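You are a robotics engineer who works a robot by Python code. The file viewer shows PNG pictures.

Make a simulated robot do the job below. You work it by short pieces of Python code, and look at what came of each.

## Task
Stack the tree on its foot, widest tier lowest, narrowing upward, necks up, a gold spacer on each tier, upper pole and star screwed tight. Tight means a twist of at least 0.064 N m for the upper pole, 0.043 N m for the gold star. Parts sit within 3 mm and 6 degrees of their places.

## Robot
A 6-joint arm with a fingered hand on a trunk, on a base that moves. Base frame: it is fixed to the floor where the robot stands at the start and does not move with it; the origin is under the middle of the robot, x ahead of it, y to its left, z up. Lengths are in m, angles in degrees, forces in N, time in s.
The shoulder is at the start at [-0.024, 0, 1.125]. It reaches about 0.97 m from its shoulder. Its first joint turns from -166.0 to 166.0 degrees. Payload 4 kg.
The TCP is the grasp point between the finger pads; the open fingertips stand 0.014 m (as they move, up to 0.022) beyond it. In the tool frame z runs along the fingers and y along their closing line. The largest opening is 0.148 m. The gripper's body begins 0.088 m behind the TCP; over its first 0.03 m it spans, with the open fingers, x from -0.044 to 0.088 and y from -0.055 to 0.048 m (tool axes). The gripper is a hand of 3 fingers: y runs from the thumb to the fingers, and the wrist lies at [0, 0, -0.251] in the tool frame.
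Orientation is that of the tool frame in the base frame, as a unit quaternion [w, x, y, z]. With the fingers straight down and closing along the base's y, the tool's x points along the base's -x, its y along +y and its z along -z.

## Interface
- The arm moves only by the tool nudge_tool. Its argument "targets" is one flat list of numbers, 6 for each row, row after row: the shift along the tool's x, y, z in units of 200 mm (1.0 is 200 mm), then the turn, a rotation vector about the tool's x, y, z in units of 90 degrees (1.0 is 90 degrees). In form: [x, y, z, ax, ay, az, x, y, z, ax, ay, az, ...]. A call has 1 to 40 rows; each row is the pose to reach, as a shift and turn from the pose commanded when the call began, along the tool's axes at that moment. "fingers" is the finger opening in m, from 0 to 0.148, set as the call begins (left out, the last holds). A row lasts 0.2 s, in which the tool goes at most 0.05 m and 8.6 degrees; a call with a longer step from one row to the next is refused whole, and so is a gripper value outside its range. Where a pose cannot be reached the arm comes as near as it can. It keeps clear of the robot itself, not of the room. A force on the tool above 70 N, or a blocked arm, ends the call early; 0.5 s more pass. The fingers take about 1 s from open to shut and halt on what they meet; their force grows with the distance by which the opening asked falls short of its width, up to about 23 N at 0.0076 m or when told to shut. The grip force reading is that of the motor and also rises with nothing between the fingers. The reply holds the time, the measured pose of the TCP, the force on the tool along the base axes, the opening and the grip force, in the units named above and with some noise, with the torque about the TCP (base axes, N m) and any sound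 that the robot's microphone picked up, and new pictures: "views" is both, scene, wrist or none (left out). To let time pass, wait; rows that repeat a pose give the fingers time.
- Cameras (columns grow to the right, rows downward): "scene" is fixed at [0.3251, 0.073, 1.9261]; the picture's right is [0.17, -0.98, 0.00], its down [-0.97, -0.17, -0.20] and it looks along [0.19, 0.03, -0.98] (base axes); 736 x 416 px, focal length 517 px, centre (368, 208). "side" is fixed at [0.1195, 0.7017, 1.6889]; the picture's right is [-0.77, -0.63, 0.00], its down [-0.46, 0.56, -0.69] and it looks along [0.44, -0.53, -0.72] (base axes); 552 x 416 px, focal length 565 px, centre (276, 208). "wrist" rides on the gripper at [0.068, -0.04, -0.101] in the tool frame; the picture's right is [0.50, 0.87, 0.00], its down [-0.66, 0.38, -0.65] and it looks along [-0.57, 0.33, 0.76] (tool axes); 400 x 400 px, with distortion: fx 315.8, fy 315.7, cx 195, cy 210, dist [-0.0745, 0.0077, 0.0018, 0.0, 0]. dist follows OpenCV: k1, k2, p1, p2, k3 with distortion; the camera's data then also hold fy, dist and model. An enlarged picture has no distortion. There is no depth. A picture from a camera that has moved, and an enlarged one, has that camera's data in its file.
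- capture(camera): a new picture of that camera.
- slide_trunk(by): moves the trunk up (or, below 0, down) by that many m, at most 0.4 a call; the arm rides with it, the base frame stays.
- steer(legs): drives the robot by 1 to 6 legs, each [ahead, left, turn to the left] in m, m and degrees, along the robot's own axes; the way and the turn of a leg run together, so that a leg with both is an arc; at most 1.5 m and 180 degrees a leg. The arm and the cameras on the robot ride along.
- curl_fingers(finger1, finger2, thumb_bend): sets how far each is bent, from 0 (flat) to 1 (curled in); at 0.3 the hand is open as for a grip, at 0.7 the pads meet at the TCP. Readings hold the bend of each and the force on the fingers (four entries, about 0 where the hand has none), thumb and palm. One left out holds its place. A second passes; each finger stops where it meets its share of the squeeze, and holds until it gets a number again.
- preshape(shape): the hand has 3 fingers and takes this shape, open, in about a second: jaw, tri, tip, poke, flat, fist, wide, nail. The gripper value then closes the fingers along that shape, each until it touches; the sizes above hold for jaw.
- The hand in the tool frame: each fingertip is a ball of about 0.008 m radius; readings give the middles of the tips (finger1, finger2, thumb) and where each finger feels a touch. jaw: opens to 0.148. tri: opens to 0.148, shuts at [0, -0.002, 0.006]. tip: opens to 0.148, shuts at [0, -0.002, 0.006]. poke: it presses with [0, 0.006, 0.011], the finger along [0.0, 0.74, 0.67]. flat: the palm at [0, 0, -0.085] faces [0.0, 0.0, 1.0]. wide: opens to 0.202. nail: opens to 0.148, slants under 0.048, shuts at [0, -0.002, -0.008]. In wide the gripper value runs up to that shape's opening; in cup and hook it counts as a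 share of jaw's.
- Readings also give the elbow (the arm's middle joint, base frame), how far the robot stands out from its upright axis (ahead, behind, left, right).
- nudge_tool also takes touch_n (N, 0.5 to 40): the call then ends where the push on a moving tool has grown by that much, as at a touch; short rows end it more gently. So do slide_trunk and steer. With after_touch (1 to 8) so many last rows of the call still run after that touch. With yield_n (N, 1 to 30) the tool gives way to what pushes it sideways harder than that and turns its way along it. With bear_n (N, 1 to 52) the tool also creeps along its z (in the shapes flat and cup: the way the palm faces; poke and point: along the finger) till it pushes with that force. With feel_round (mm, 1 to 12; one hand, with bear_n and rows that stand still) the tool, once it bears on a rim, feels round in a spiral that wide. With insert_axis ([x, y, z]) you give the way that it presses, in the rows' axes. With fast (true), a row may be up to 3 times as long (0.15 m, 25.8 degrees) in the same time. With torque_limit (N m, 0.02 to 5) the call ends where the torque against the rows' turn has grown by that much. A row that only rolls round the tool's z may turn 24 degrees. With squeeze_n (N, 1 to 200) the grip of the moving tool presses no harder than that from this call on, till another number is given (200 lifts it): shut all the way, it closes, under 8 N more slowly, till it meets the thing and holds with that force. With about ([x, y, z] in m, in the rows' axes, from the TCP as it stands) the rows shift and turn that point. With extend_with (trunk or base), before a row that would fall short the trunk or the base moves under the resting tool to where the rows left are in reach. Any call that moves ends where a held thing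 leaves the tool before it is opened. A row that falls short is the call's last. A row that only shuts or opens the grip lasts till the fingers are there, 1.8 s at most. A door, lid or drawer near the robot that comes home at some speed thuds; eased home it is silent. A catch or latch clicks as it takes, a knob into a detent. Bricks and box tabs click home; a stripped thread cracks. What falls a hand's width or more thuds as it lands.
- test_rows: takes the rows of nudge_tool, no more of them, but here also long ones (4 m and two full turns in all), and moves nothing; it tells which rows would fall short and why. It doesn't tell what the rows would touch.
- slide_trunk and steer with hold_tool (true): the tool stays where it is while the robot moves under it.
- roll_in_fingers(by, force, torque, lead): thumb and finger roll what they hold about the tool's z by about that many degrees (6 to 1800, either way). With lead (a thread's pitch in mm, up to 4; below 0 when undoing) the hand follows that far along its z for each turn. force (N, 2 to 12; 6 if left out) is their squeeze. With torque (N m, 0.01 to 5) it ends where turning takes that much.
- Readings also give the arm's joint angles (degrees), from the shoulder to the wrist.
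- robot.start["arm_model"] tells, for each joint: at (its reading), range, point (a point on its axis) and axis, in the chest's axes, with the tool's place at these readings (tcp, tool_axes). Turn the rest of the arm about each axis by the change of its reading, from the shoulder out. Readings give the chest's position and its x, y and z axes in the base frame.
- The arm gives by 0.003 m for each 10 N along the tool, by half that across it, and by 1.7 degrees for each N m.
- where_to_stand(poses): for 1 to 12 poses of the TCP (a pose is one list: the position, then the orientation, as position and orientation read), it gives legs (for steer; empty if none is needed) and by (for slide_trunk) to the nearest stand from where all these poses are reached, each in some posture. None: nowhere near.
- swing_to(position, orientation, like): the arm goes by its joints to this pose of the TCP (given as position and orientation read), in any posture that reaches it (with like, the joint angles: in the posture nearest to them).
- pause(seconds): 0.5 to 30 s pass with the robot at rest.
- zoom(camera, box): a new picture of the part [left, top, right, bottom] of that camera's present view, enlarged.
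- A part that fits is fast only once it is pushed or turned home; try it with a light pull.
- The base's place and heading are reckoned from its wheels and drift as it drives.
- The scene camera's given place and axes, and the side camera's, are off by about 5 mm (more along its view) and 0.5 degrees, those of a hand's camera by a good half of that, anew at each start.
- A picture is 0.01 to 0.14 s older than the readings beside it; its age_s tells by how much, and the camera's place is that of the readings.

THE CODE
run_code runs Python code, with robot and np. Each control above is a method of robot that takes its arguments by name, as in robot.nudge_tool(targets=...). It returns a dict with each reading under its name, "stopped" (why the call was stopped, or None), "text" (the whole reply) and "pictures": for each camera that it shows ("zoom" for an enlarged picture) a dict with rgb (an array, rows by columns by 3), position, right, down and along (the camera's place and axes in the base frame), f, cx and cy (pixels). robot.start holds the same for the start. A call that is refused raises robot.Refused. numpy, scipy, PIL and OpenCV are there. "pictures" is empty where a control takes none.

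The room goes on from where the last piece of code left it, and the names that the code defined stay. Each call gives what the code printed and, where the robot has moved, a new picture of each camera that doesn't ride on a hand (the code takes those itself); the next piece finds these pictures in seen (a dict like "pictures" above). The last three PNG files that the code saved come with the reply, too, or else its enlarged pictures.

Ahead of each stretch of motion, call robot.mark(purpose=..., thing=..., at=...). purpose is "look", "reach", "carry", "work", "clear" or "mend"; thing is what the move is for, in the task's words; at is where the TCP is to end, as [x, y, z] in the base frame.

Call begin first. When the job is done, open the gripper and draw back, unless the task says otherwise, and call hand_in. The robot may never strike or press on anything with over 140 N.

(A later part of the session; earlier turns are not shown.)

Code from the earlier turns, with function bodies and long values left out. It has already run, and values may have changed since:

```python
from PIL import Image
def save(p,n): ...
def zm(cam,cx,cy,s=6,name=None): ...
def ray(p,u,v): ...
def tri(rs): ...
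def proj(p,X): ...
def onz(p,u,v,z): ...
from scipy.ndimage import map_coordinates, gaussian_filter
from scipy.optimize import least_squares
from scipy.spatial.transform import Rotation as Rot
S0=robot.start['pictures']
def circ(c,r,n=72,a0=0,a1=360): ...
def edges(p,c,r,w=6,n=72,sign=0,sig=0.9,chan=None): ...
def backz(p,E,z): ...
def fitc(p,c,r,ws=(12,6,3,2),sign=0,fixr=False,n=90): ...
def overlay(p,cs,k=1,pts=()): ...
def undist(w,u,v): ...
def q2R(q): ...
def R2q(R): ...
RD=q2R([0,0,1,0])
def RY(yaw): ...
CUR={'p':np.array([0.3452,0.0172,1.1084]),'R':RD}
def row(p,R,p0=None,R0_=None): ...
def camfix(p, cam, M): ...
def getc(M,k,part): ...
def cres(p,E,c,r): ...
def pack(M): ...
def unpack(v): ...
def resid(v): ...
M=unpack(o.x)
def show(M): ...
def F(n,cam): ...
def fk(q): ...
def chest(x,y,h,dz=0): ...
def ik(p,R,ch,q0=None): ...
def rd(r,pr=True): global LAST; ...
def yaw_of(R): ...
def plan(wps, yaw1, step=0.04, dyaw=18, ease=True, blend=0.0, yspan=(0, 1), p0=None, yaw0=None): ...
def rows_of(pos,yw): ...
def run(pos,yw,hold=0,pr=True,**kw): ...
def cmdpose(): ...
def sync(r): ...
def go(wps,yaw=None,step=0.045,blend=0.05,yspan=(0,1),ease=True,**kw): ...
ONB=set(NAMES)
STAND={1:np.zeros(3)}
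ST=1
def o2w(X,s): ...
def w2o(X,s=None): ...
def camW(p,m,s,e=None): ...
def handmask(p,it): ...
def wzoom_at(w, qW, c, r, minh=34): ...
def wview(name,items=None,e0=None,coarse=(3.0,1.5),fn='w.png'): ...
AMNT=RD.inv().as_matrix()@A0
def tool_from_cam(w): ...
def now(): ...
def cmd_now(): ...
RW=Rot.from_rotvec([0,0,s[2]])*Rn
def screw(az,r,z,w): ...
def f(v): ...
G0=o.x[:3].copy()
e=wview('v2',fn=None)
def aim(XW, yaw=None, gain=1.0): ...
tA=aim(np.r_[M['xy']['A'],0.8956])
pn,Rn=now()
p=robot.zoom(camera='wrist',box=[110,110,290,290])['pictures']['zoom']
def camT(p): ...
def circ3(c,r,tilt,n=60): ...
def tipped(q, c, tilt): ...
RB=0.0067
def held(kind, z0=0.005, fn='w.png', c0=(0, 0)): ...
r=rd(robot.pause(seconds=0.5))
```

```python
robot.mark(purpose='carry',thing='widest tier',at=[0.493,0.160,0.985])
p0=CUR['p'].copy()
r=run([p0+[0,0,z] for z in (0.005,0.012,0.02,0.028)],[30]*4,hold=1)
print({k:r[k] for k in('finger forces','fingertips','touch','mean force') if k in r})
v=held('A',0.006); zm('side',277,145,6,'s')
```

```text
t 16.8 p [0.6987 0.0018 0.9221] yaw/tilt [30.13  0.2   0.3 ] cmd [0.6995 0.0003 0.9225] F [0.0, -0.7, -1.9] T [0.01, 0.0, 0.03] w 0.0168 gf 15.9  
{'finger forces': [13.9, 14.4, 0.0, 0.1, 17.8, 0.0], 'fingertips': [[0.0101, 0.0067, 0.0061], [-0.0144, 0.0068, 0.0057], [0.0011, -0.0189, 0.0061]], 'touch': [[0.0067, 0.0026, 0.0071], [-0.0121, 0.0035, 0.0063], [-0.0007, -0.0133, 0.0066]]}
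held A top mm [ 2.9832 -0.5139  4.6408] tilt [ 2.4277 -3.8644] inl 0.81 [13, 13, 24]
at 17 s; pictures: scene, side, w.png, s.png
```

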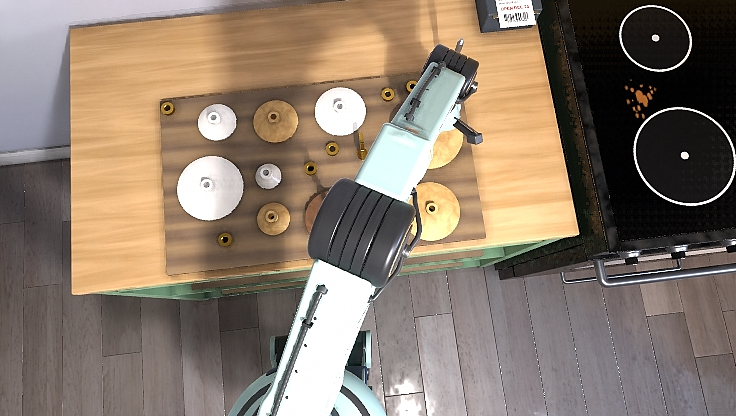

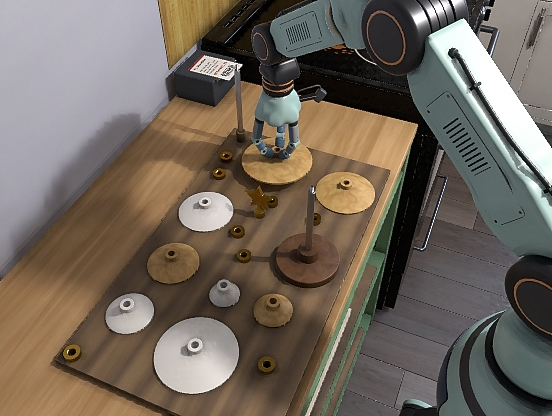

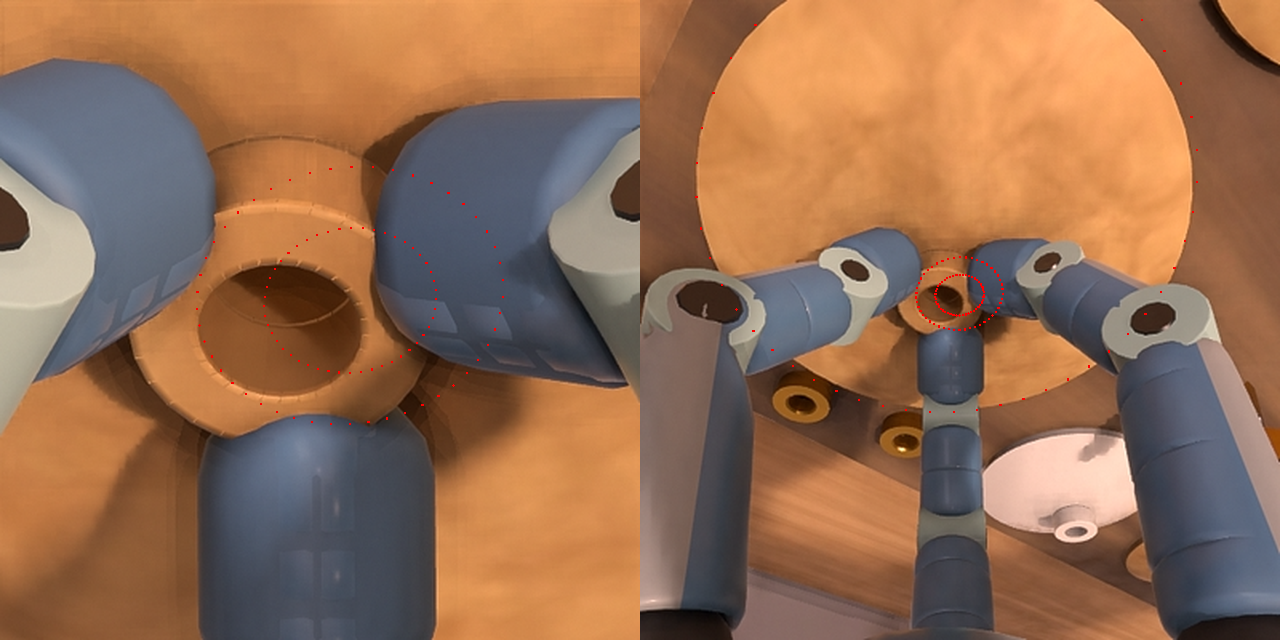

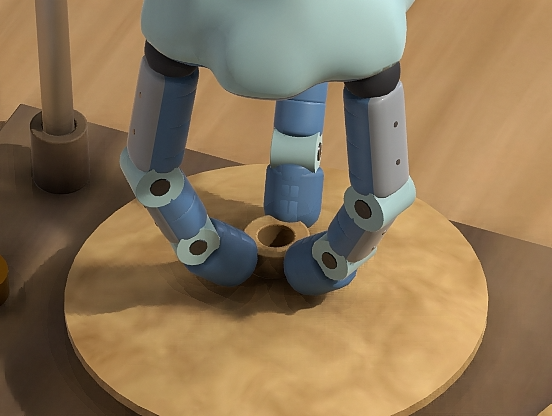

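```python
def touch_centre(r=None):
    T=np.array((r or LAST)['touch'],float)[:3,:2]
    A=2*(T[1:]-T[0]); b=(T[1:]**2).sum(1)-(T[0]**2).sum(); c=np.linalg.solve(A,b); return c,np.linalg.norm(T[0]-c)
def held(kind,z0=0.006,fn='w.png',c0=None,pr=True):
    p=robot.zoom(camera='wrist',box=[135,125,255,245])['pictures']['zoom']; pf=robot.zoom(camera='wrist',box=[0,0,400,400])['pictures']['zoom']
    qs=[camT(p),camT(pf)]
    for q in qs: q['fl']=gaussian_filter(q['rgb'].astype(float),(.9,.9,0)); q['mask']=handmask(q,3)
    cs=[(0,0.0,M['rn'],0),(0,0.0,RB,0),(1,M['zt']-M['zr'],M['r'][kind],-1)] if len(kind)==1 else [(0,0.0,M['rs'],0),(0,0.0,0.0077,0)]
    # coarse search of the top's picture place on an edge map
    q=qs[0]; g=np.sqrt(sum(gaussian_filter(q['rgb'][:,:,k].astype(float),1.5,order=o)**2 for k in range(3) for o in((0,1),(1,0))))
    g=np.minimum(g,6); g[q['mask']]=0; g=gaussian_filter(g,1.0); best=[]
    for x in np.arange(-.006,.0061,.0003):
        for y in np.arange(-.006,.0061,.0003):
            for z in (z0-.003,z0,z0+.003):
                U=proj(q,np.vstack([circ([x,y,z],r,24) for i,dz,r,sg in cs[:2]])).astype(int).clip(0,399)
                best.append((g[U[:,1],U[:,0]].sum(),x,y,z))
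    v=np.r_[max(best)[1:],0,0]
    for wd in (5,4,3,2,2):
        ob=[]
        for i,dz,r,sg in cs:
            E,st=edges(tipped(qs[i],v[:3],v[3:]),np.array([0,0,dz]),r,w=wd if i==0 else (wd-1)**2+1,n=72,sign=sg)
            if len(E): E=E[~qs[i]['mask'][E[:,1].astype(int),E[:,0].astype(int)]]
            ob.append(E)
        f=lambda u:np.concatenate([cres(tipped(qs[i],u[:3],u[3:]),E,np.array([0,0,dz]),r) for (i,dz,r,sg),E in zip(cs,ob) if len(E)]+[u[3:]/0.05,[(u[2]-z0)/0.003]])
        o=least_squares(f,v,x_scale=1e-3,loss='cauchy',f_scale=max(0.5,wd/3)); v=o.x
    if pr: print('held',kind,'top mm',v[:3]*1000,'tilt',np.degrees(v[3:]),'inl',round((abs(o.fun)<1).mean(),2),[len(E) for E in ob])
    if fn: Image.fromarray(np.hstack([overlay(tipped(qs[j],v[:3],v[3:]),[(np.array([0,0,dz]),r) for i,dz,r,sg in cs],1.6) for j in (0,1)])).save(fn)
    return v
print(touch_centre()); v=held('A')
```

```text
(array([-0.003 , -0.0026]), np.float64(0.010965438090846184))
held A top mm [-2.8635 -3.4483  5.5774] tilt [-0.5302  0.5623] inl 0.82 [18, 50, 47]
at 17 s; pictures: w.png
```

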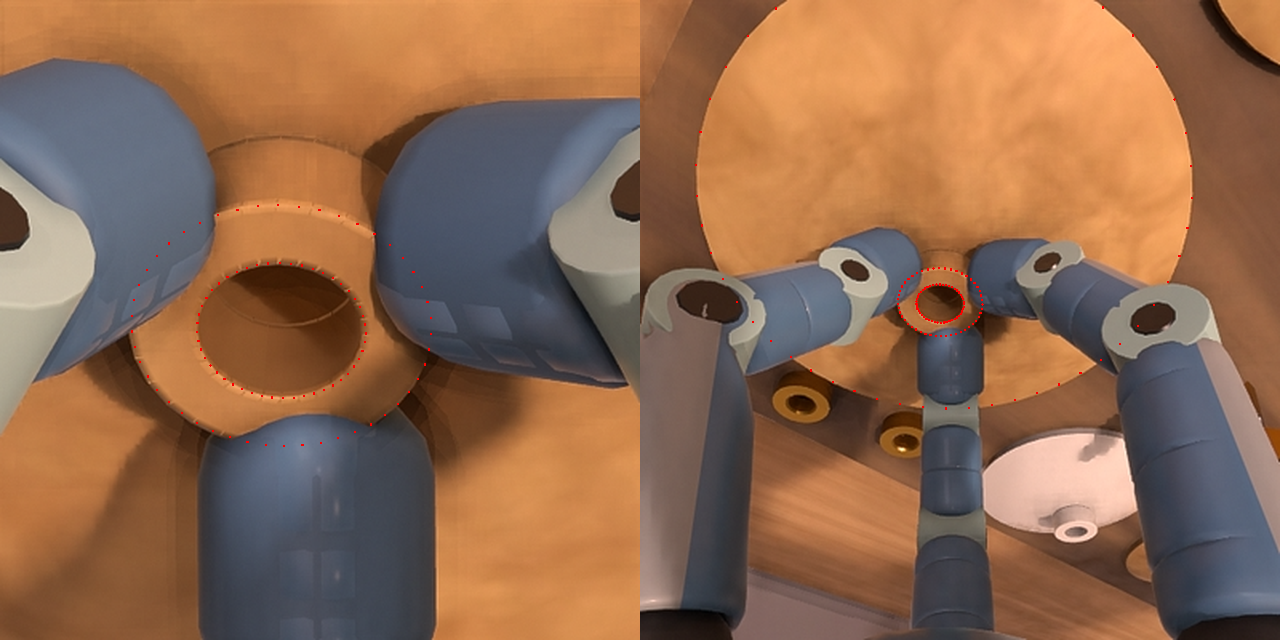

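```python
POLE=np.array([0.4962,0.1621]); ZSTUD=1.0575; ZSH=1.0454; ZHUB=0.9007
def bottom_of(v,h):
    return v[:3]+Rot.from_rotvec([v[3],v[4],0]).apply([0,0,h])
def tool_for(v,h,XW,yaw):
    # tool position (odometry frame) that puts the part's bottom centre at XW
    return w2o(XW)-RY(yaw).apply(bottom_of(v,h))
T=tool_for(v,0.030,np.r_[POLE,ZSTUD+0.008],30); print(T)
p0=CUR['p'].copy()
r=go([[p0[0]-0.005,p0[1]+0.004,1.03],[0.59,0.085,1.122],T],blend=0.06,step=0.035,hold=2)
ONB.discard('A')
v=held('A',fn='h.png'); e=wview('v3')
pn,Rn=now(); print('now',pn,(Rn*RD.inv()).as_euler('zyx',degrees=True),'bottom W',o2w(pn+Rn.apply(bottom_of(v,.03)),STAND[ST]),POLE)
zm('side',312,200,4,'s')
```

```text
[0.4889 0.1616 1.1011]
t 20.1 p [0.4884 0.162  1.1023] yaw/tilt [30.02 -0.11  0.03] cmd [0.4889 0.1616 1.1011] F [-0.2, 0.9, -1.9] T [-0.04, 0.02, 0.0] w 0.017 gf 15.5  
held A top mm [-2.4166 -4.2909  5.3674] tilt [-0.5869 -0.3579] inl 0.97 [21, 32, 35]
v3 e mm [-1.0604  0.0485 -0.6806] deg [-0.0251  0.0358 -0.0546] ['Fr17', 'Bt29', 's1t18', 's5t25']
now [0.4886 0.1619 1.1032] [30.2032 -0.0744 -0.007 ] bottom W [0.4963 0.1617 1.0679] [0.4962 0.1621]
at 20 s; pictures: scene, side, h.png, w.png, s.png
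```

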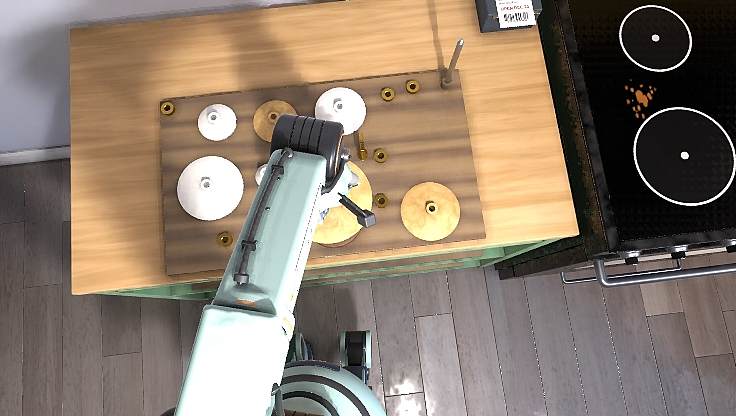

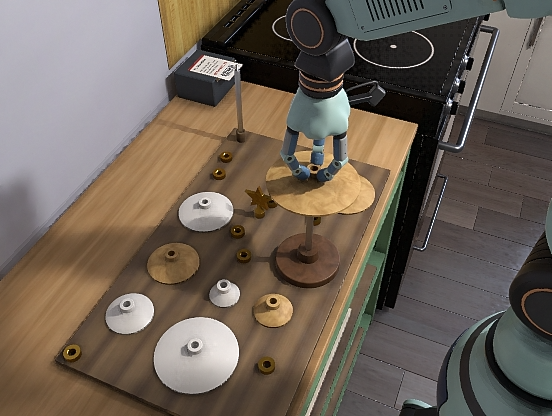

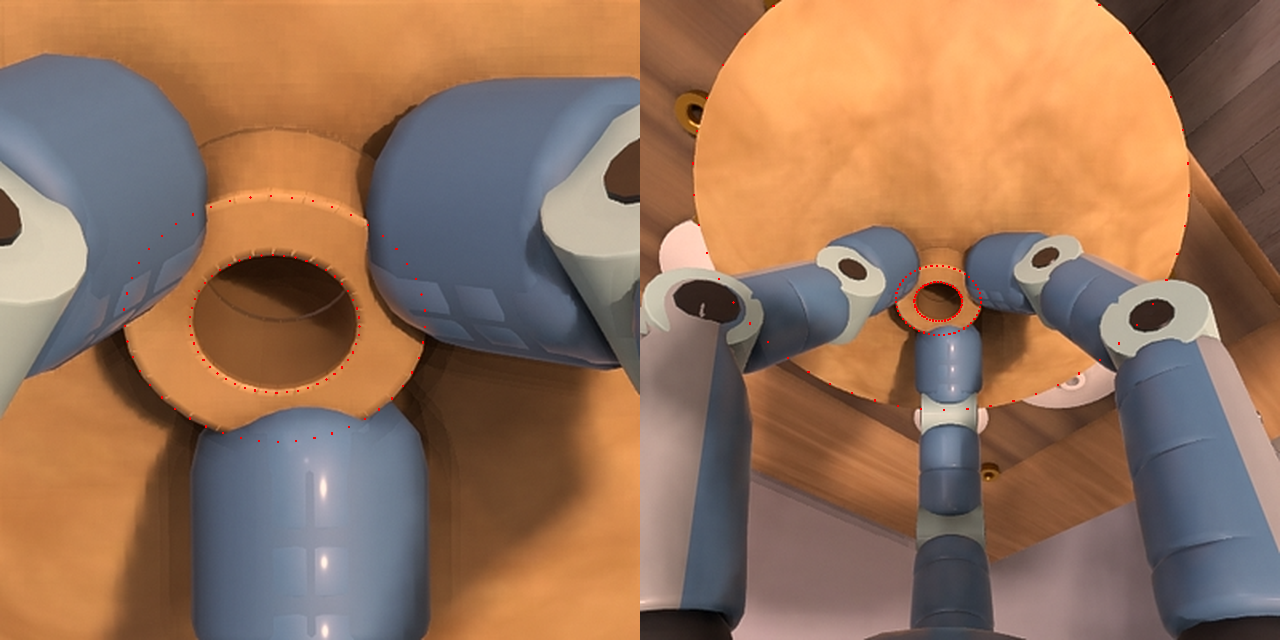

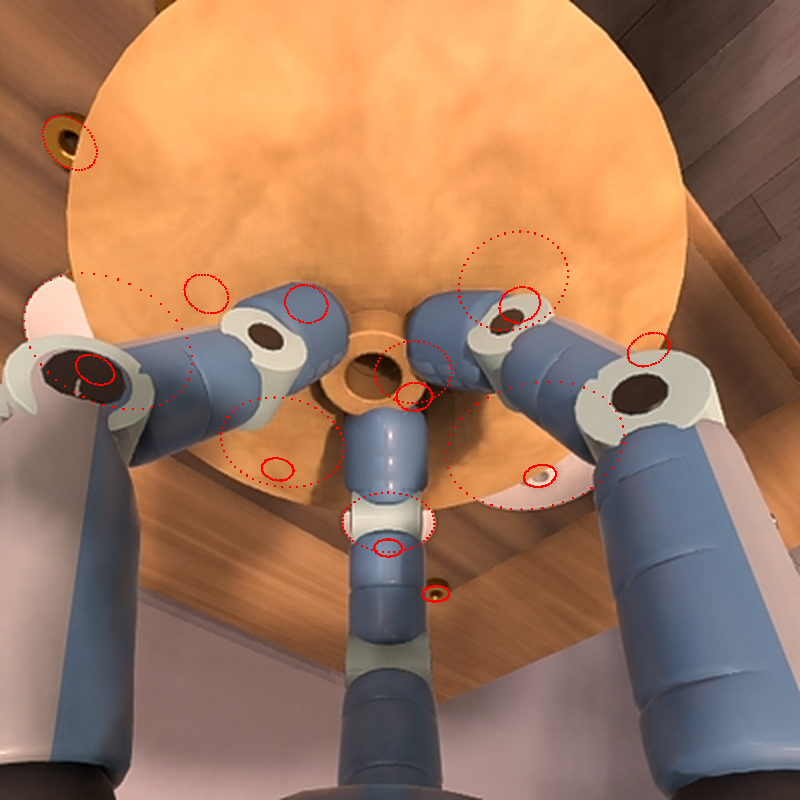

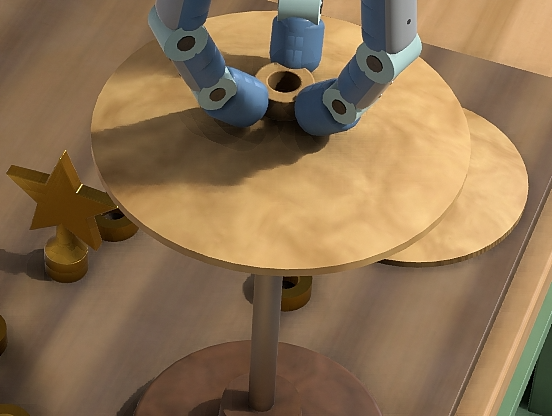

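```python
def zat(cam,X,s):
    q=camfix(S0[cam],cam,M); u=proj(q,X)[0]; return camfix(zm(cam,u[0],u[1],s),cam,M)
def fit_fixed(c,r,cams=('side','scene'),s=4,sign=-1,fn='s.png',zsig=0.002,ws=(10,6,3,2,2)):
    qs=[zat(k,c,s) for k in cams]; c0=np.array(c,float); c=c0.copy()
    for wd in ws:
        ob=[edges(q,c,r,wd,120,sign)[0] for q in qs]
        o=least_squares(lambda u:np.concatenate([cres(q,E,u,r) for q,E in zip(qs,ob) if len(E)]+[[(u[2]-c0[2])/zsig]]),c,x_scale=1e-3,loss='cauchy',f_scale=max(.4,wd/4)); c=o.x
    print('fixed fit',c,[int((abs(cres(q,E,c,r))<1).sum()) if len(E) else 0 for q,E in zip(qs,ob)])
    if fn: Image.fromarray(np.hstack([overlay(q,[(c,r)]) for q in qs])).save(fn)
    return c
c=fit_fixed(np.r_[POLE,1.0679+0.003],0.076,sign=0)
# the pole's own line, from its outline in the start pictures
def pole_fit(qs,xy,r,z0,z1):
    xy=np.array(xy,float); rowsE=[]
    for q in qs:
        im=gaussian_filter(q['rgb'].astype(float),(.8,.8,0)); d=xy-q['position'][:2]; d/=np.linalg.norm(d); n=np.array([-d[1],d[0]])
        for z in np.linspace(z0,z1,25):
            for sg in(1,-1):
                ts=np.linspace(r-0.0018,r+0.0018,37); U=proj(q,np.c_[xy+sg*ts[:,None]*n,np.full(37,z)])-.5
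                if U.min()<1 or U[:,0].max()>im.shape[1]-2 or U[:,1].max()>im.shape[0]-2: continue
                V=np.stack([map_coordinates(im[:,:,k],[U[:,1],U[:,0]],order=1) for k in range(3)],-1)
                g=gaussian_filter(np.linalg.norm(np.gradient(V,axis=0),axis=1),1.5); i=np.argmax(g)
                if 1<i<35: rowsE.append((n[0],n[1],sg,sg*ts[i],z))
    R_=np.array(rowsE)
    o=least_squares(lambda u:(R_[:,0]*u[0]+R_[:,1]*u[1]+R_[:,2]*u[2]-R_[:,3])*1e4,[0,0,r],x_scale=1e-4,loss='cauchy',f_scale=1.5)
    print('pole',xy+o.x[:2],'r',round(o.x[2],5),'n',len(R_),'inl',(abs(o.fun)<2).mean().round(2)); return xy+o.x[:2]
pole_fit([F('foot_sc','scene'),F('foot_side','side')],POLE,0.006,0.99,1.04)
pole_fit([F('foot_sc','scene'),F('foot_side','side')],POLE,0.006,0.91,0.97)
UP=pole_fit([F('pole_sc','scene'),F('pole_side','side')],[0.8335,-0.0251],0.006,0.99,1.04)
pole_fit([F('pole_sc','scene'),F('pole_side','side')],[0.8335,-0.0251],0.006,0.895,0.95)
```

```text
fixed fit [0.4949 0.1613 1.0706] [76, 59]
pole [0.4961 0.1621] r 0.00595 n 97 inl 0.88
pole [0.4962 0.1621] r 0.00592 n 100 inl 0.8
pole [ 0.8334 -0.0246] r 0.00599 n 100 inl 0.96
pole [ 0.8334 -0.0248] r 0.00595 n 98 inl 0.81
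at 20 s; pictures: s.png
```

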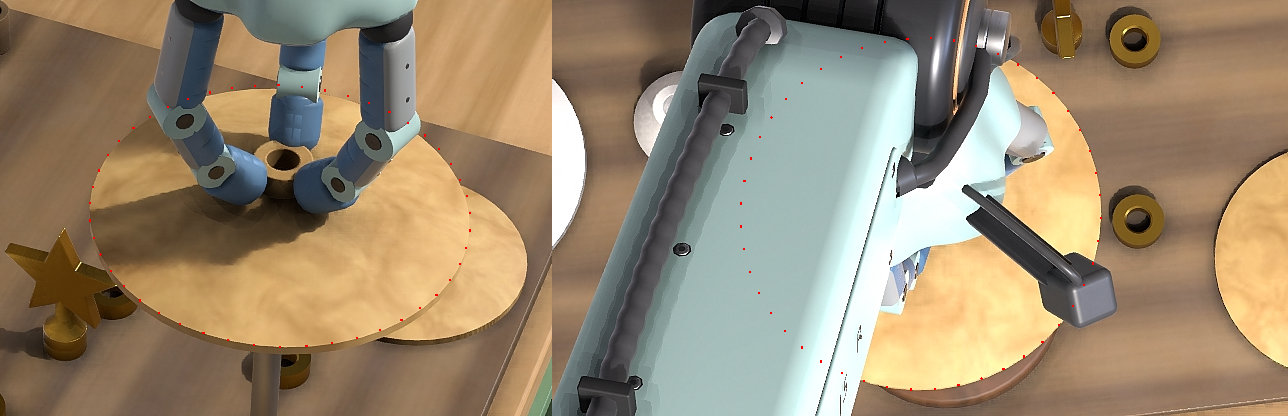

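```python
POLE=np.array([0.49615,0.1621])
p0=CUR['p']+[0.0010,0.0005,0]
zb=1.0675  # the part's bottom now
zs=[-0.005,-0.010,-0.014,-0.017,-0.019,-0.021,-0.023,-0.025,-0.028,-0.032]
r=run([p0+[0,0,z] for z in zs],[30]*len(zs),touch_n=3)
print({k:r[k] for k in('finger forces','touch') if k in r})
v=held('A',fn='h.png'); zm('side',312,215,4,'s')
```

```text
t 22.2 p [0.4899 0.1636 1.0816] yaw/tilt [30.02  0.03  0.11] cmd [0.4899 0.1636 1.0816] F [-1.3, 0.5, -1.6] T [0.05, 0.07, -0.05] w 0.0181 gf 15.9 STOP stopped in row 8: the force on the tool changed by as much as was asked; the commanded pose now lies on the row's line, as far along as the tool got
{'finger forces': [12.4, 13.5, 0.0, 0.0, 19.7, 0.0], 'touch': [[0.0078, 0.0021, 0.0077], [-0.0113, 0.0028, 0.0057], [0.0001, -0.0153, 0.0054]]}
held A top mm [-2.3061 -4.0875  5.322 ] tilt [ 0.9835 -0.361 ] inl 0.96 [21, 34, 37]
at 22 s; pictures: scene, side, h.png, s.png
```

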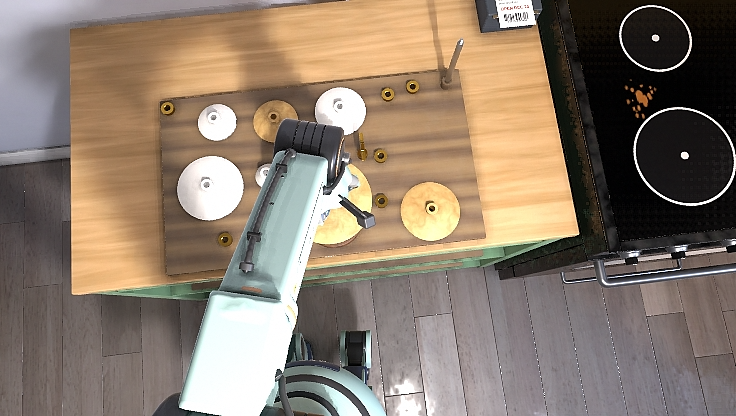

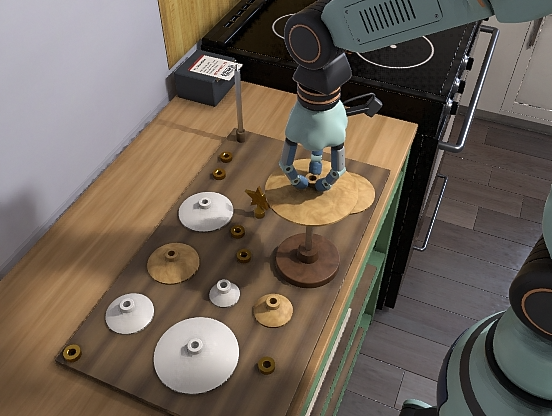

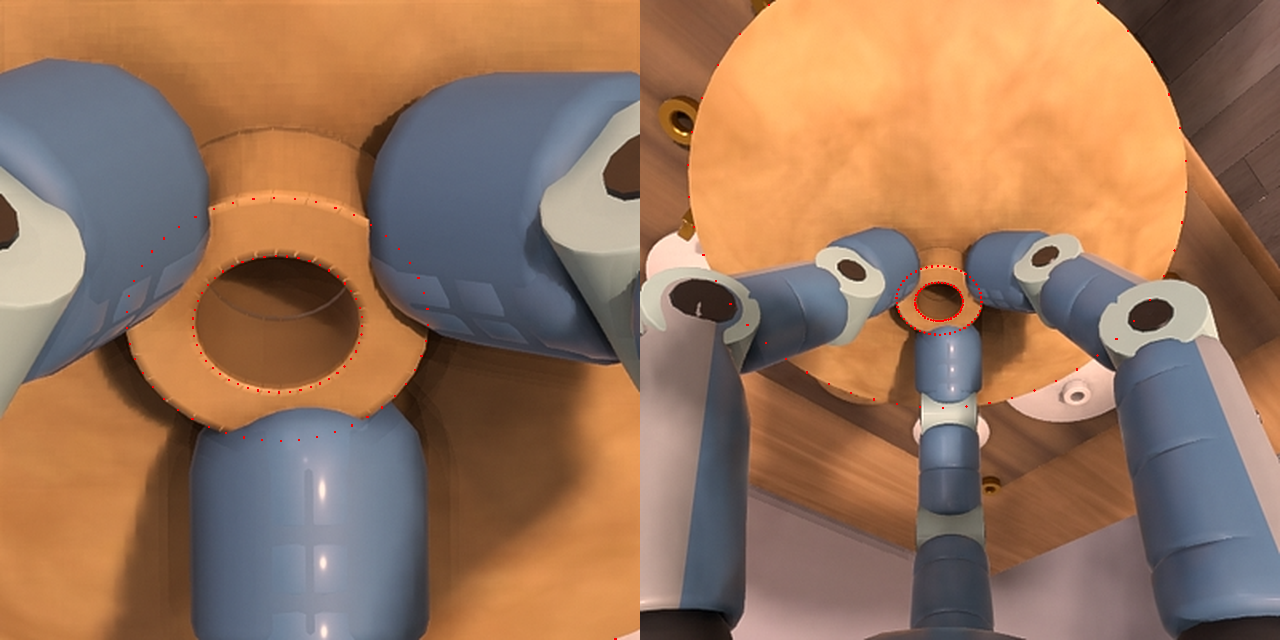

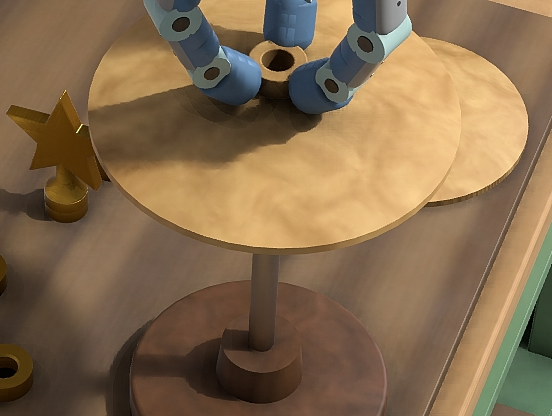

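```python
CUR['p']=cmd_now(); CUR['R']=RY(30); CUR['yaw']=30
pn,Rn=now(); print('cmd',CUR['p'],'now',pn,(Rn*RD.inv()).as_euler('zyx',degrees=True),'bottom W',o2w(pn+Rn.apply(bottom_of(v,.03)),STAND[ST]),'top W',o2w(pn+Rn.apply(v[:3]),STAND[ST]))
e=wview('v4',fn=None)
c=fit_fixed(np.r_[POLE,1.047+0.003],0.076,sign=-1)
c=fit_fixed(np.r_[POLE,1.047+0.030],0.0066,cams=('side',),s=6,sign=0,zsig=0.0003,ws=(5,3,2),fn='s2.png')
pole_fit([zat('side',np.r_[POLE,0.94],6)],POLE,0.006,0.91,0.96)
```

```text
cmd [0.4896 0.1623 1.0816] now [0.4901 0.1619 1.0824] [30.1387  0.0799  0.1592] bottom W [0.498  0.1613 1.0471] top W [0.4976 0.1615 1.0771]
v4 e mm [-0.6804  0.7109 -0.5632] deg [-0.0559  0.0811  0.0086] ['Br16', 'Fr21', 'Bt41', 's1t16', 's5t30']
fixed fit [0.4969 0.1616 1.0478] [59, 46]
fixed fit [0.4957 0.1627 1.0769] [120]
pole [0.4964 0.1618] r 0.00582 n 50 inl 1.0
at 22 s; pictures: scene, side, s.png, s2.png
```

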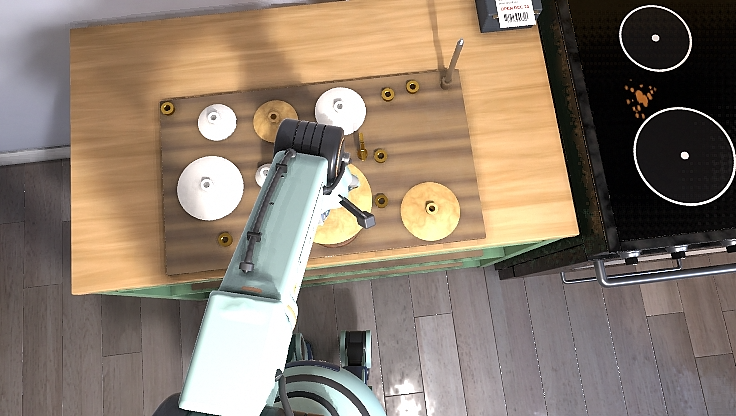

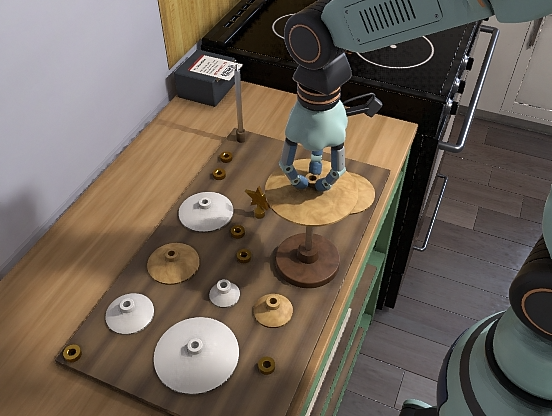

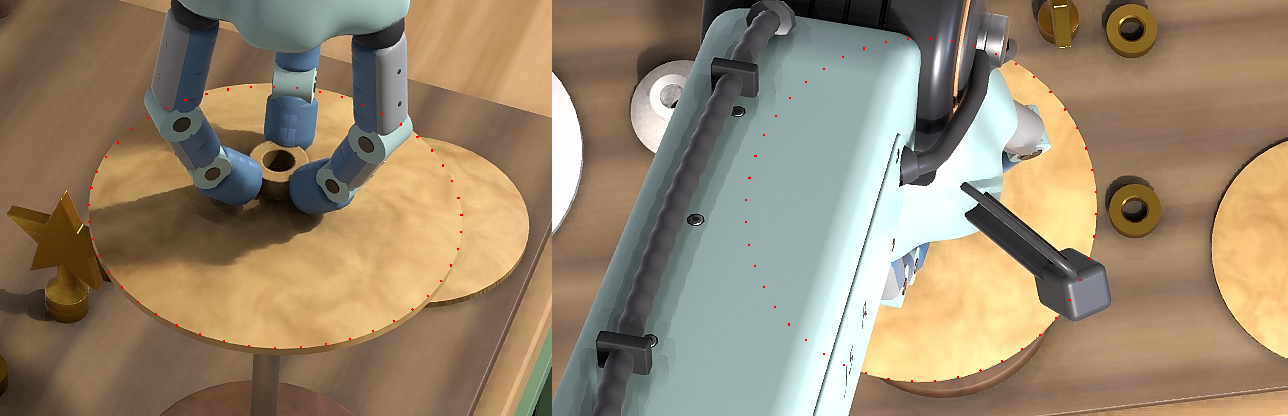

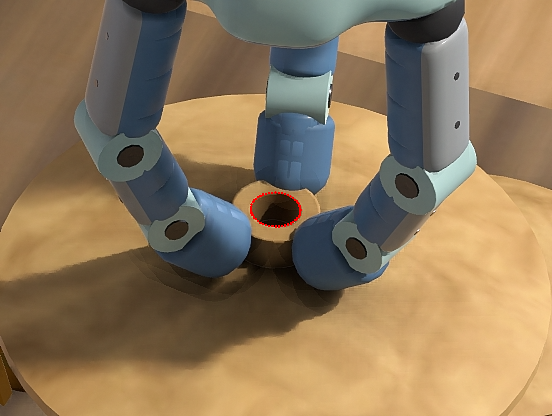

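```python
p0=CUR['p']+[-0.0009,0.0002,0]
zs=[0.0005,0,-0.0015,-0.003,-0.005,-0.008,-0.012]
r=run([p0+[0,0,z] for z in zs],[30]*len(zs),touch_n=4)
def after(kind,h=0.03):
    global v
    if LAST['stopped']:
        CUR['p']=cmd_now(); CUR['R']=RY(CUR['yaw0']); CUR['yaw']=CUR['yaw0']
    v=held(kind,fn='h.png')
    pn,Rn=now(); print('cmd',CUR['p'],'now',pn,(Rn*RD.inv()).as_euler('zyx',degrees=True),'bottom W',o2w(pn+Rn.apply(bottom_of(v,h)),STAND[ST]),'top W',o2w(pn+Rn.apply(v[:3]),STAND[ST]))
CUR['yaw0']=30; after('A')
```

```text
t 23.9 p [0.4888 0.1639 1.0696] yaw/tilt [30.02  0.06  0.22] cmd [0.4887 0.1625 1.0696] F [0.0, 0.5, -1.2] T [0.07, 0.03, 0.0] w 0.0181 gf 16.0  
held A top mm [-2.3453 -4.0903  5.3618] tilt [ 1.1043 -0.5295] inl 0.93 [20, 34, 34]
cmd [0.4887 0.1625 1.0696] now [0.489 0.163 1.071] [30.1515  0.0963  0.1076] bottom W [0.497  0.1623 1.0356] top W [0.4965 0.1626 1.0656]
at 24 s; pictures: scene, side, h.png
```

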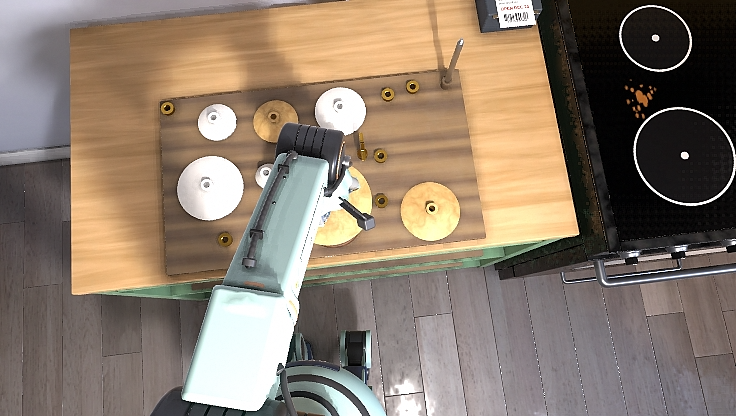

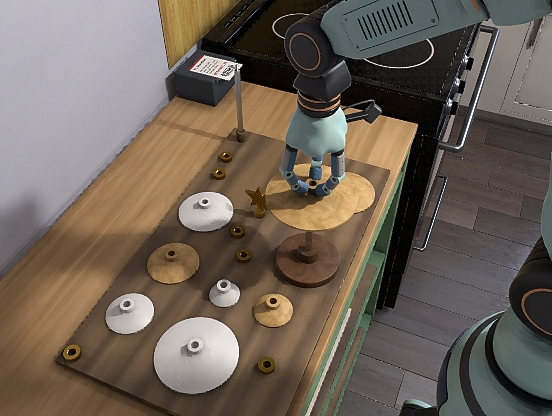

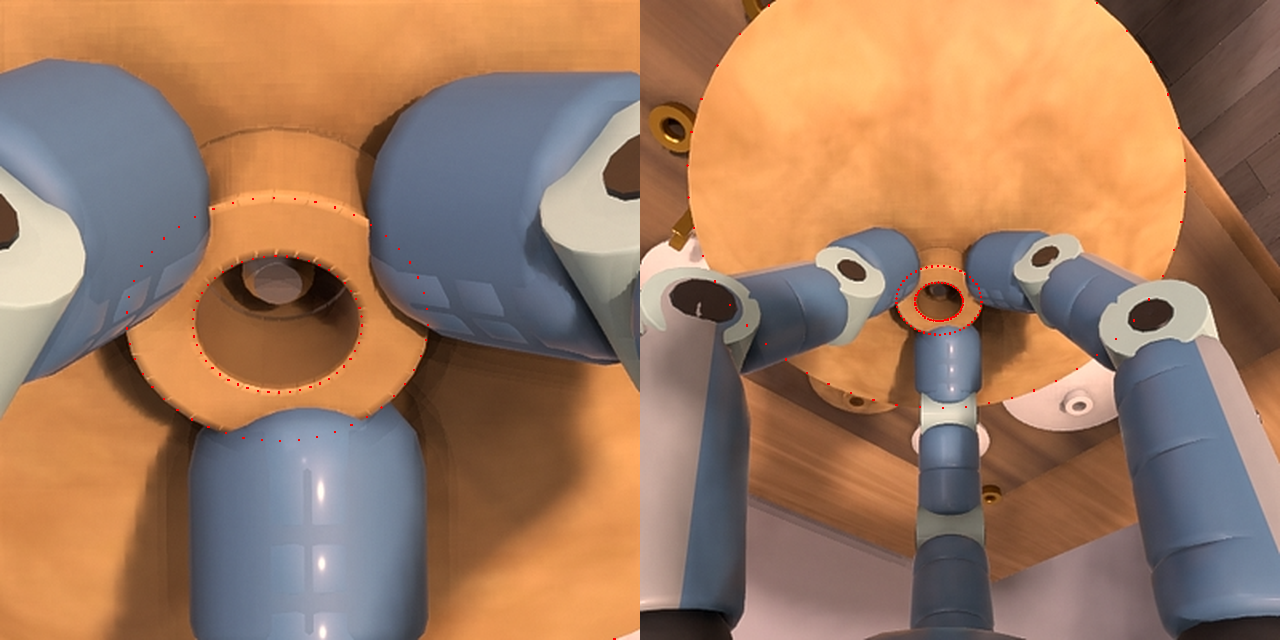

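```python
p0=CUR['p'].copy(); p0[1]-=0.0002
zs=list(np.arange(p0[2]-0.005,0.984,-0.005))+[0.981,0.9785,0.9765]
r=run([[p0[0],p0[1],z] for z in zs],[30]*len(zs),touch_n=5)
print(r['finger forces']); after('A'); zm('side',312,235,3.5,'s')
```

```text
t 28.3 p [0.4891 0.1626 0.9772] yaw/tilt [30.02  0.03  0.11] cmd [0.4887 0.1623 0.9765] F [-0.1, -0.1, -1.6] T [0.01, 0.03, 0.0] w 0.0176 gf 16.5  
[11.7, 13.6, 0.1, 0.1, 19.9, 0.1]
held A top mm [-2.3789 -4.4377  5.6121] tilt [ 1.5193 -0.5745] inl 0.91 [13, 40, 40]
cmd [0.4887 0.1623 0.9765] now [0.489  0.1632 0.9769] [30.116   0.0544  0.2501] bottom W [0.4973 0.1621 0.9412] top W [0.4967 0.1625 0.9712]
at 28 s; pictures: scene, side, h.png, s.png
```

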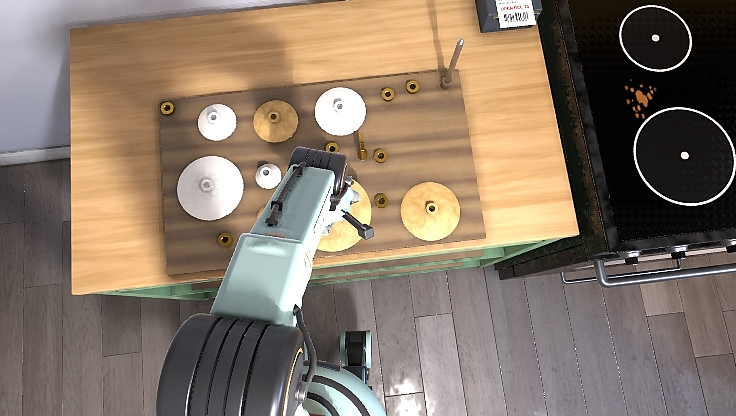

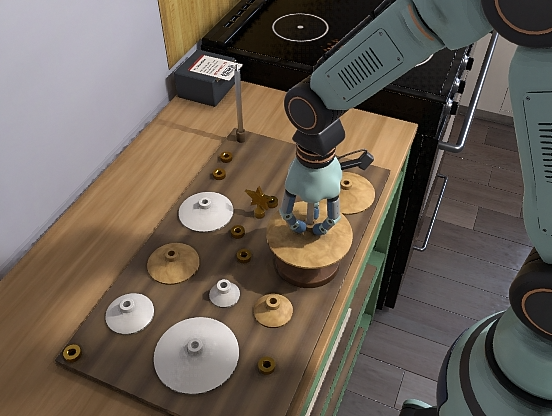

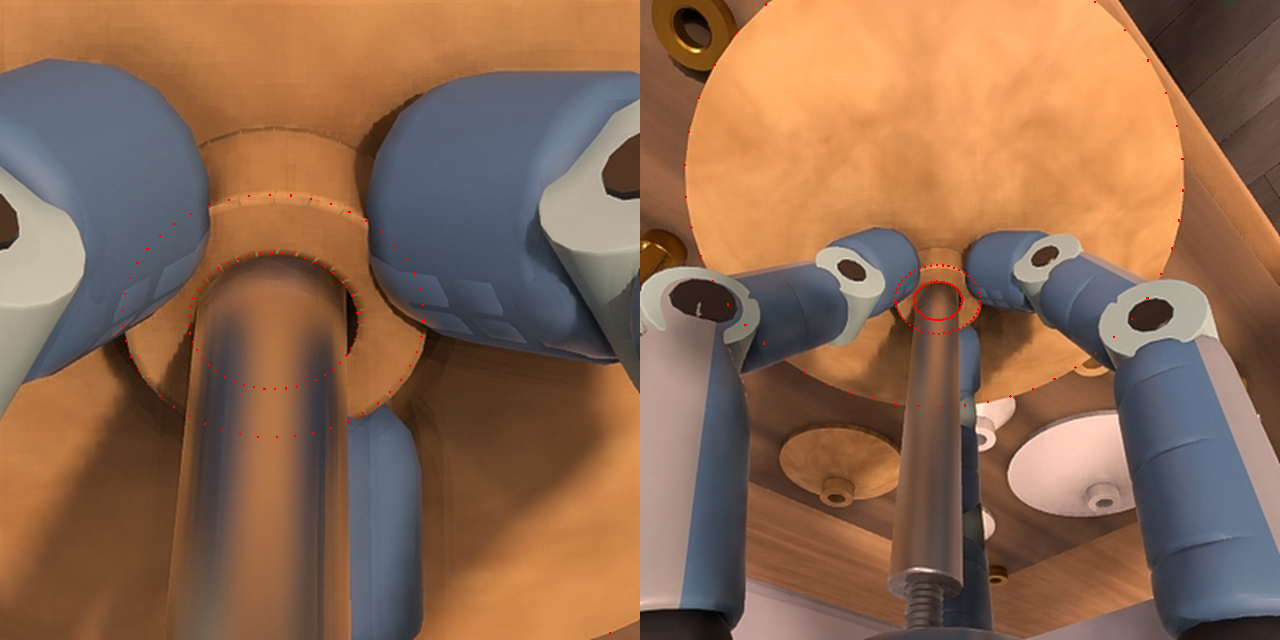

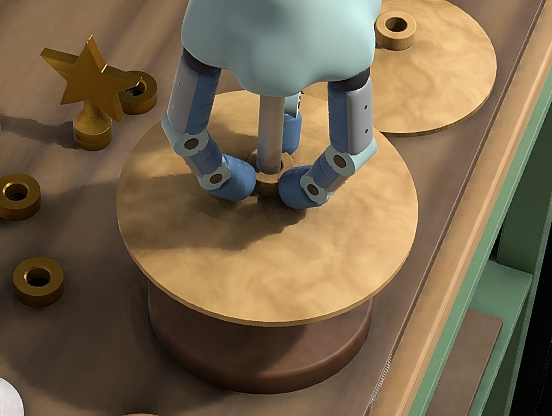

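```python
POLEW=np.array([0.4971,0.1621])
robot.mark(purpose='clear',thing='widest tier',at=list(CUR['p']+[0,0,0.015]))
r=run([CUR['p']],[30],fingers=0.046)
print(r['text'].split('stops so far')[-1])
zm('side',310,245,3.5,'s')
c=fit_fixed(np.r_[POLE,ZHUB+0.003],0.076,sign=-1,fn='s2.png')
```

```text
t 29.4 p [0.4892 0.1628 0.9767] yaw/tilt [30.02  0.03  0.11] cmd [0.4887 0.1623 0.9765] F [-0.5, 0.6, -0.7] T [-0.02, 0.0, -0.01] w 0.0469 gf 0.0  
: 1
fixed fit [0.4963 0.1612 0.9052] [91, 55]
at 29 s; pictures: scene, side, s.png, s2.png
```

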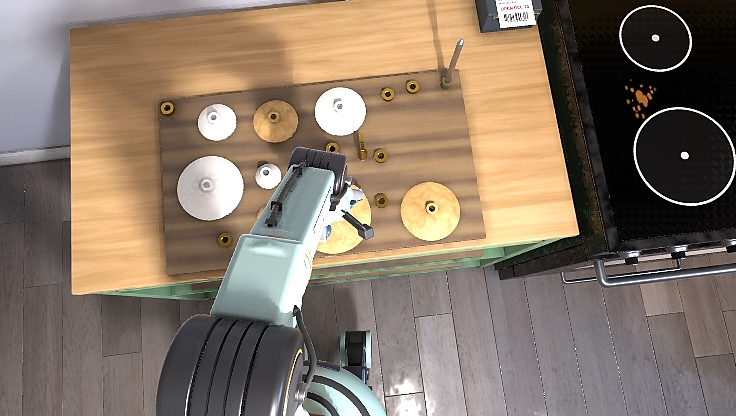

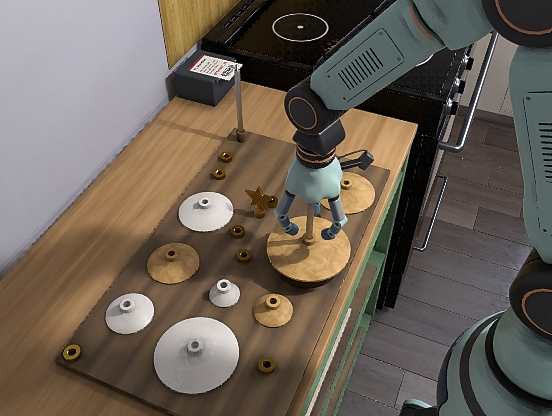

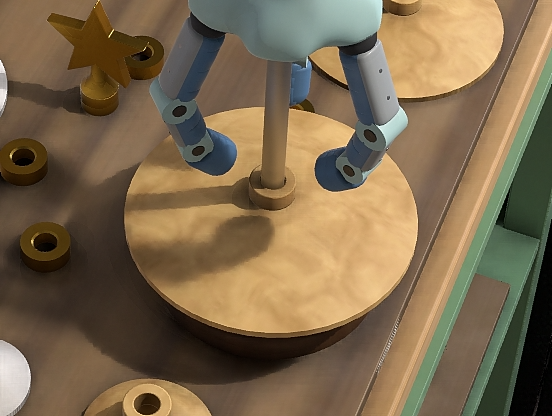

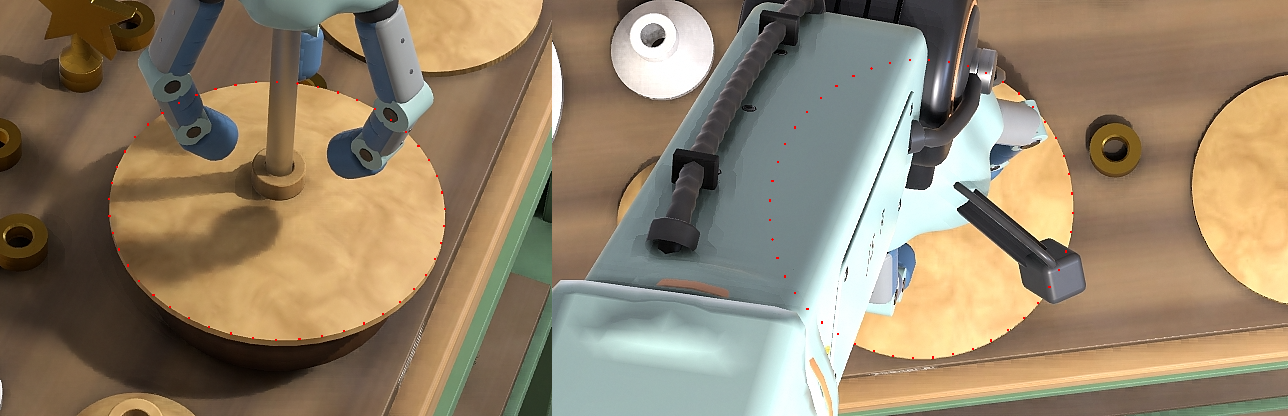

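```python
def wristW(box,e=None):
    p=robot.zoom(camera='wrist',box=box)['pictures']['zoom']; return camW(p,M,STAND[ST],e)
e=wview('v5',fn=None)
qw=wristW([120,150,270,300],e)
pole_fit([zat('side',np.r_[POLE,0.96],6),qw],POLE,0.006,0.94,0.985)
def near(k,z): return w2o(np.r_[M['xy'][k]+LOC,z])
LOC=np.array([0.0003,-0.0002])
T=near('s6',0.8855); robot.mark(purpose='reach',thing='gold spacer',at=list(T))
p0=CUR['p'].copy()
r=go([p0+[0,0,0.022],[T[0],T[1],0.998],[T[0],T[1],0.915]],blend=[0.012,0.03],step=0.03,hold=1,fingers=0.046)
pn,Rn=now(); print(o2w(pn,STAND[ST]),M['xy']['s6'])
e=wview('v6'); zm('side',318,215,4,'s')
```

```text
v5 e mm [-1.7293  0.2193 -1.468 ] deg [-0.0062  0.0263 -0.0626] ['Br42', 'Er37', 'Gr19', 'Hr16', 'Gt34', 's1t32', 's3t48', 's4t23', 's6t25']
pole [0.4963 0.1618] r 0.00596 n 98 inl 0.96
t 31.9 p [0.5469 0.0667 0.9147] yaw/tilt [30.02  0.03  0.11] cmd [0.5473 0.0686 0.915 ] F [0.0, -0.8, 0.6] T [-0.01, 0.0, 0.0] w 0.0466 gf 0.1  
[0.5513 0.0693 0.9161] [0.55   0.0705]
v6 e mm [-0.9136 -1.2233 -1.6572] deg [-0.0845  0.0369  0.0896] ['Dr28', 'Er27', 'Fr31', 'Hr22', 's3t26', 's4t26', 's5t48', 's6t36']
at 32 s; pictures: scene, side, w.png, s.png
```

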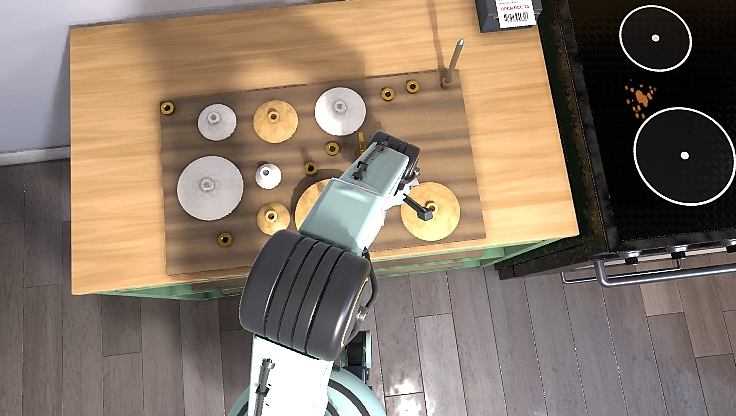

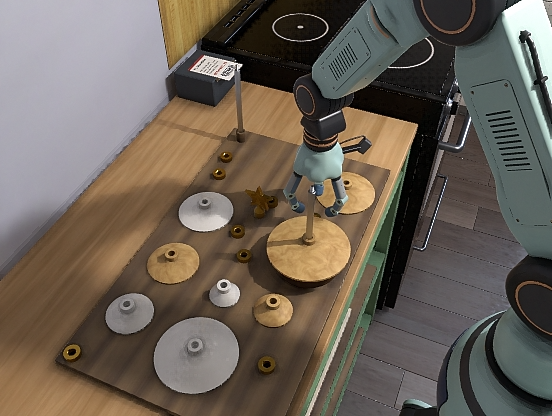

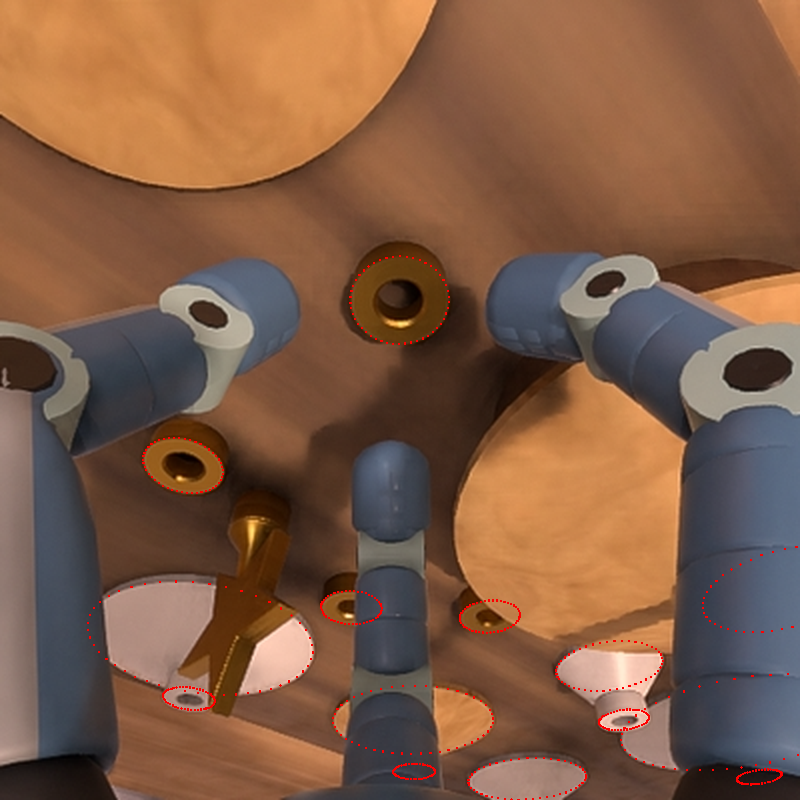

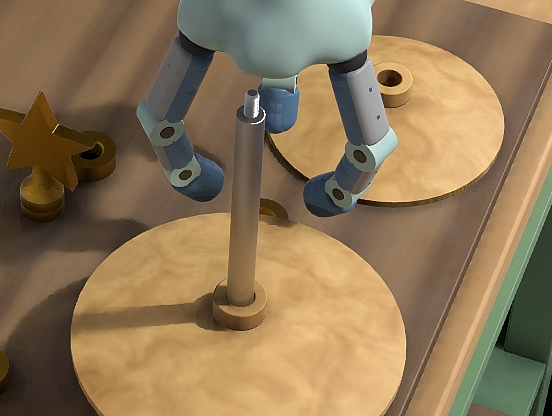

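```python
def truepose(e):
    w=robot.capture(camera='wrist')['pictures']['wrist']; pn,Rn=tool_from_cam(w); s=STAND[ST]
    c=o2w(w['position'],s); P=o2w(pn,s); Re=Rot.from_rotvec(e[3:])
    return c+e[:3]+Re.apply(P-c), Re*Rot.from_rotvec([0,0,s[2]])*Rn
def shift_o(d): return Rot.from_rotvec([0,0,-STAND[ST][2]]).apply(d)
P,Rw=truepose(e); print(P,(Rw*RD.inv()).as_euler('zyx',degrees=True))
ZB=0.8614
T=CUR['p']+shift_o(np.r_[M['xy']['s6'],ZB+0.0176+0.0025]-P); print(T)
r=go([[T[0],T[1],0.90],T],blend=0.01,step=0.014,fingers=0.036)
r=run([CUR['p']]*3,[30]*3,bear_n=3); 
print({k:r[k] for k in('finger forces','fingertips','touch','mean force') if k in r})
CUR['p']=cmd_now(); CUR['R']=RY(30); CUR['yaw']=30
e=wview('v7',fn=None); print(truepose(e)[0],CUR['p'])
p=robot.zoom(camera='wrist',box=[110,110,290,290])['pictures']['zoom']; Image.fromarray(p['rgb']).resize((800,800),Image.LANCZOS).save('w.png')
```

```text
[0.5502 0.068  0.9143] [29.9067  0.0568  0.1084]
[0.5471 0.0711 0.8822]
t 32.8 p [0.5466 0.0703 0.883 ] yaw/tilt [30.02  0.03  0.11] cmd [0.5471 0.0711 0.8822] F [0.0, -0.4, 0.4] T [0.02, -0.02, -0.01] w 0.0355 gf 0.0  
t 33.8 p [0.5463 0.0715 0.8794] yaw/tilt [30.02  0.03  0.11] cmd [0.5463 0.0715 0.8794] F [-0.4, -0.5, -0.7] T [-0.01, 0.0, 0.01] w 0.0355 gf 0.0  
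{'finger forces': [0.1, 0.1, 0.0, 0.0, 0.1, 0.0], 'fingertips': [[0.0227, 0.0129, 0.0066], [-0.0221, 0.0127, 0.0056], [-0.0006, -0.0268, 0.0057]], 'mean force': [-0.09, -0.14, 0.02]}
v7 e mm [-1.2662  0.1428 -1.4736] deg [-0.0316  0.1325  0.0689] ['Dr21', 'Er16', 's3t16', 's4t26', 's5t33', 's6t38']
[0.5496 0.0717 0.8794] [0.5463 0.071  0.8796]
at 34 s; pictures: scene, side, w.png
```

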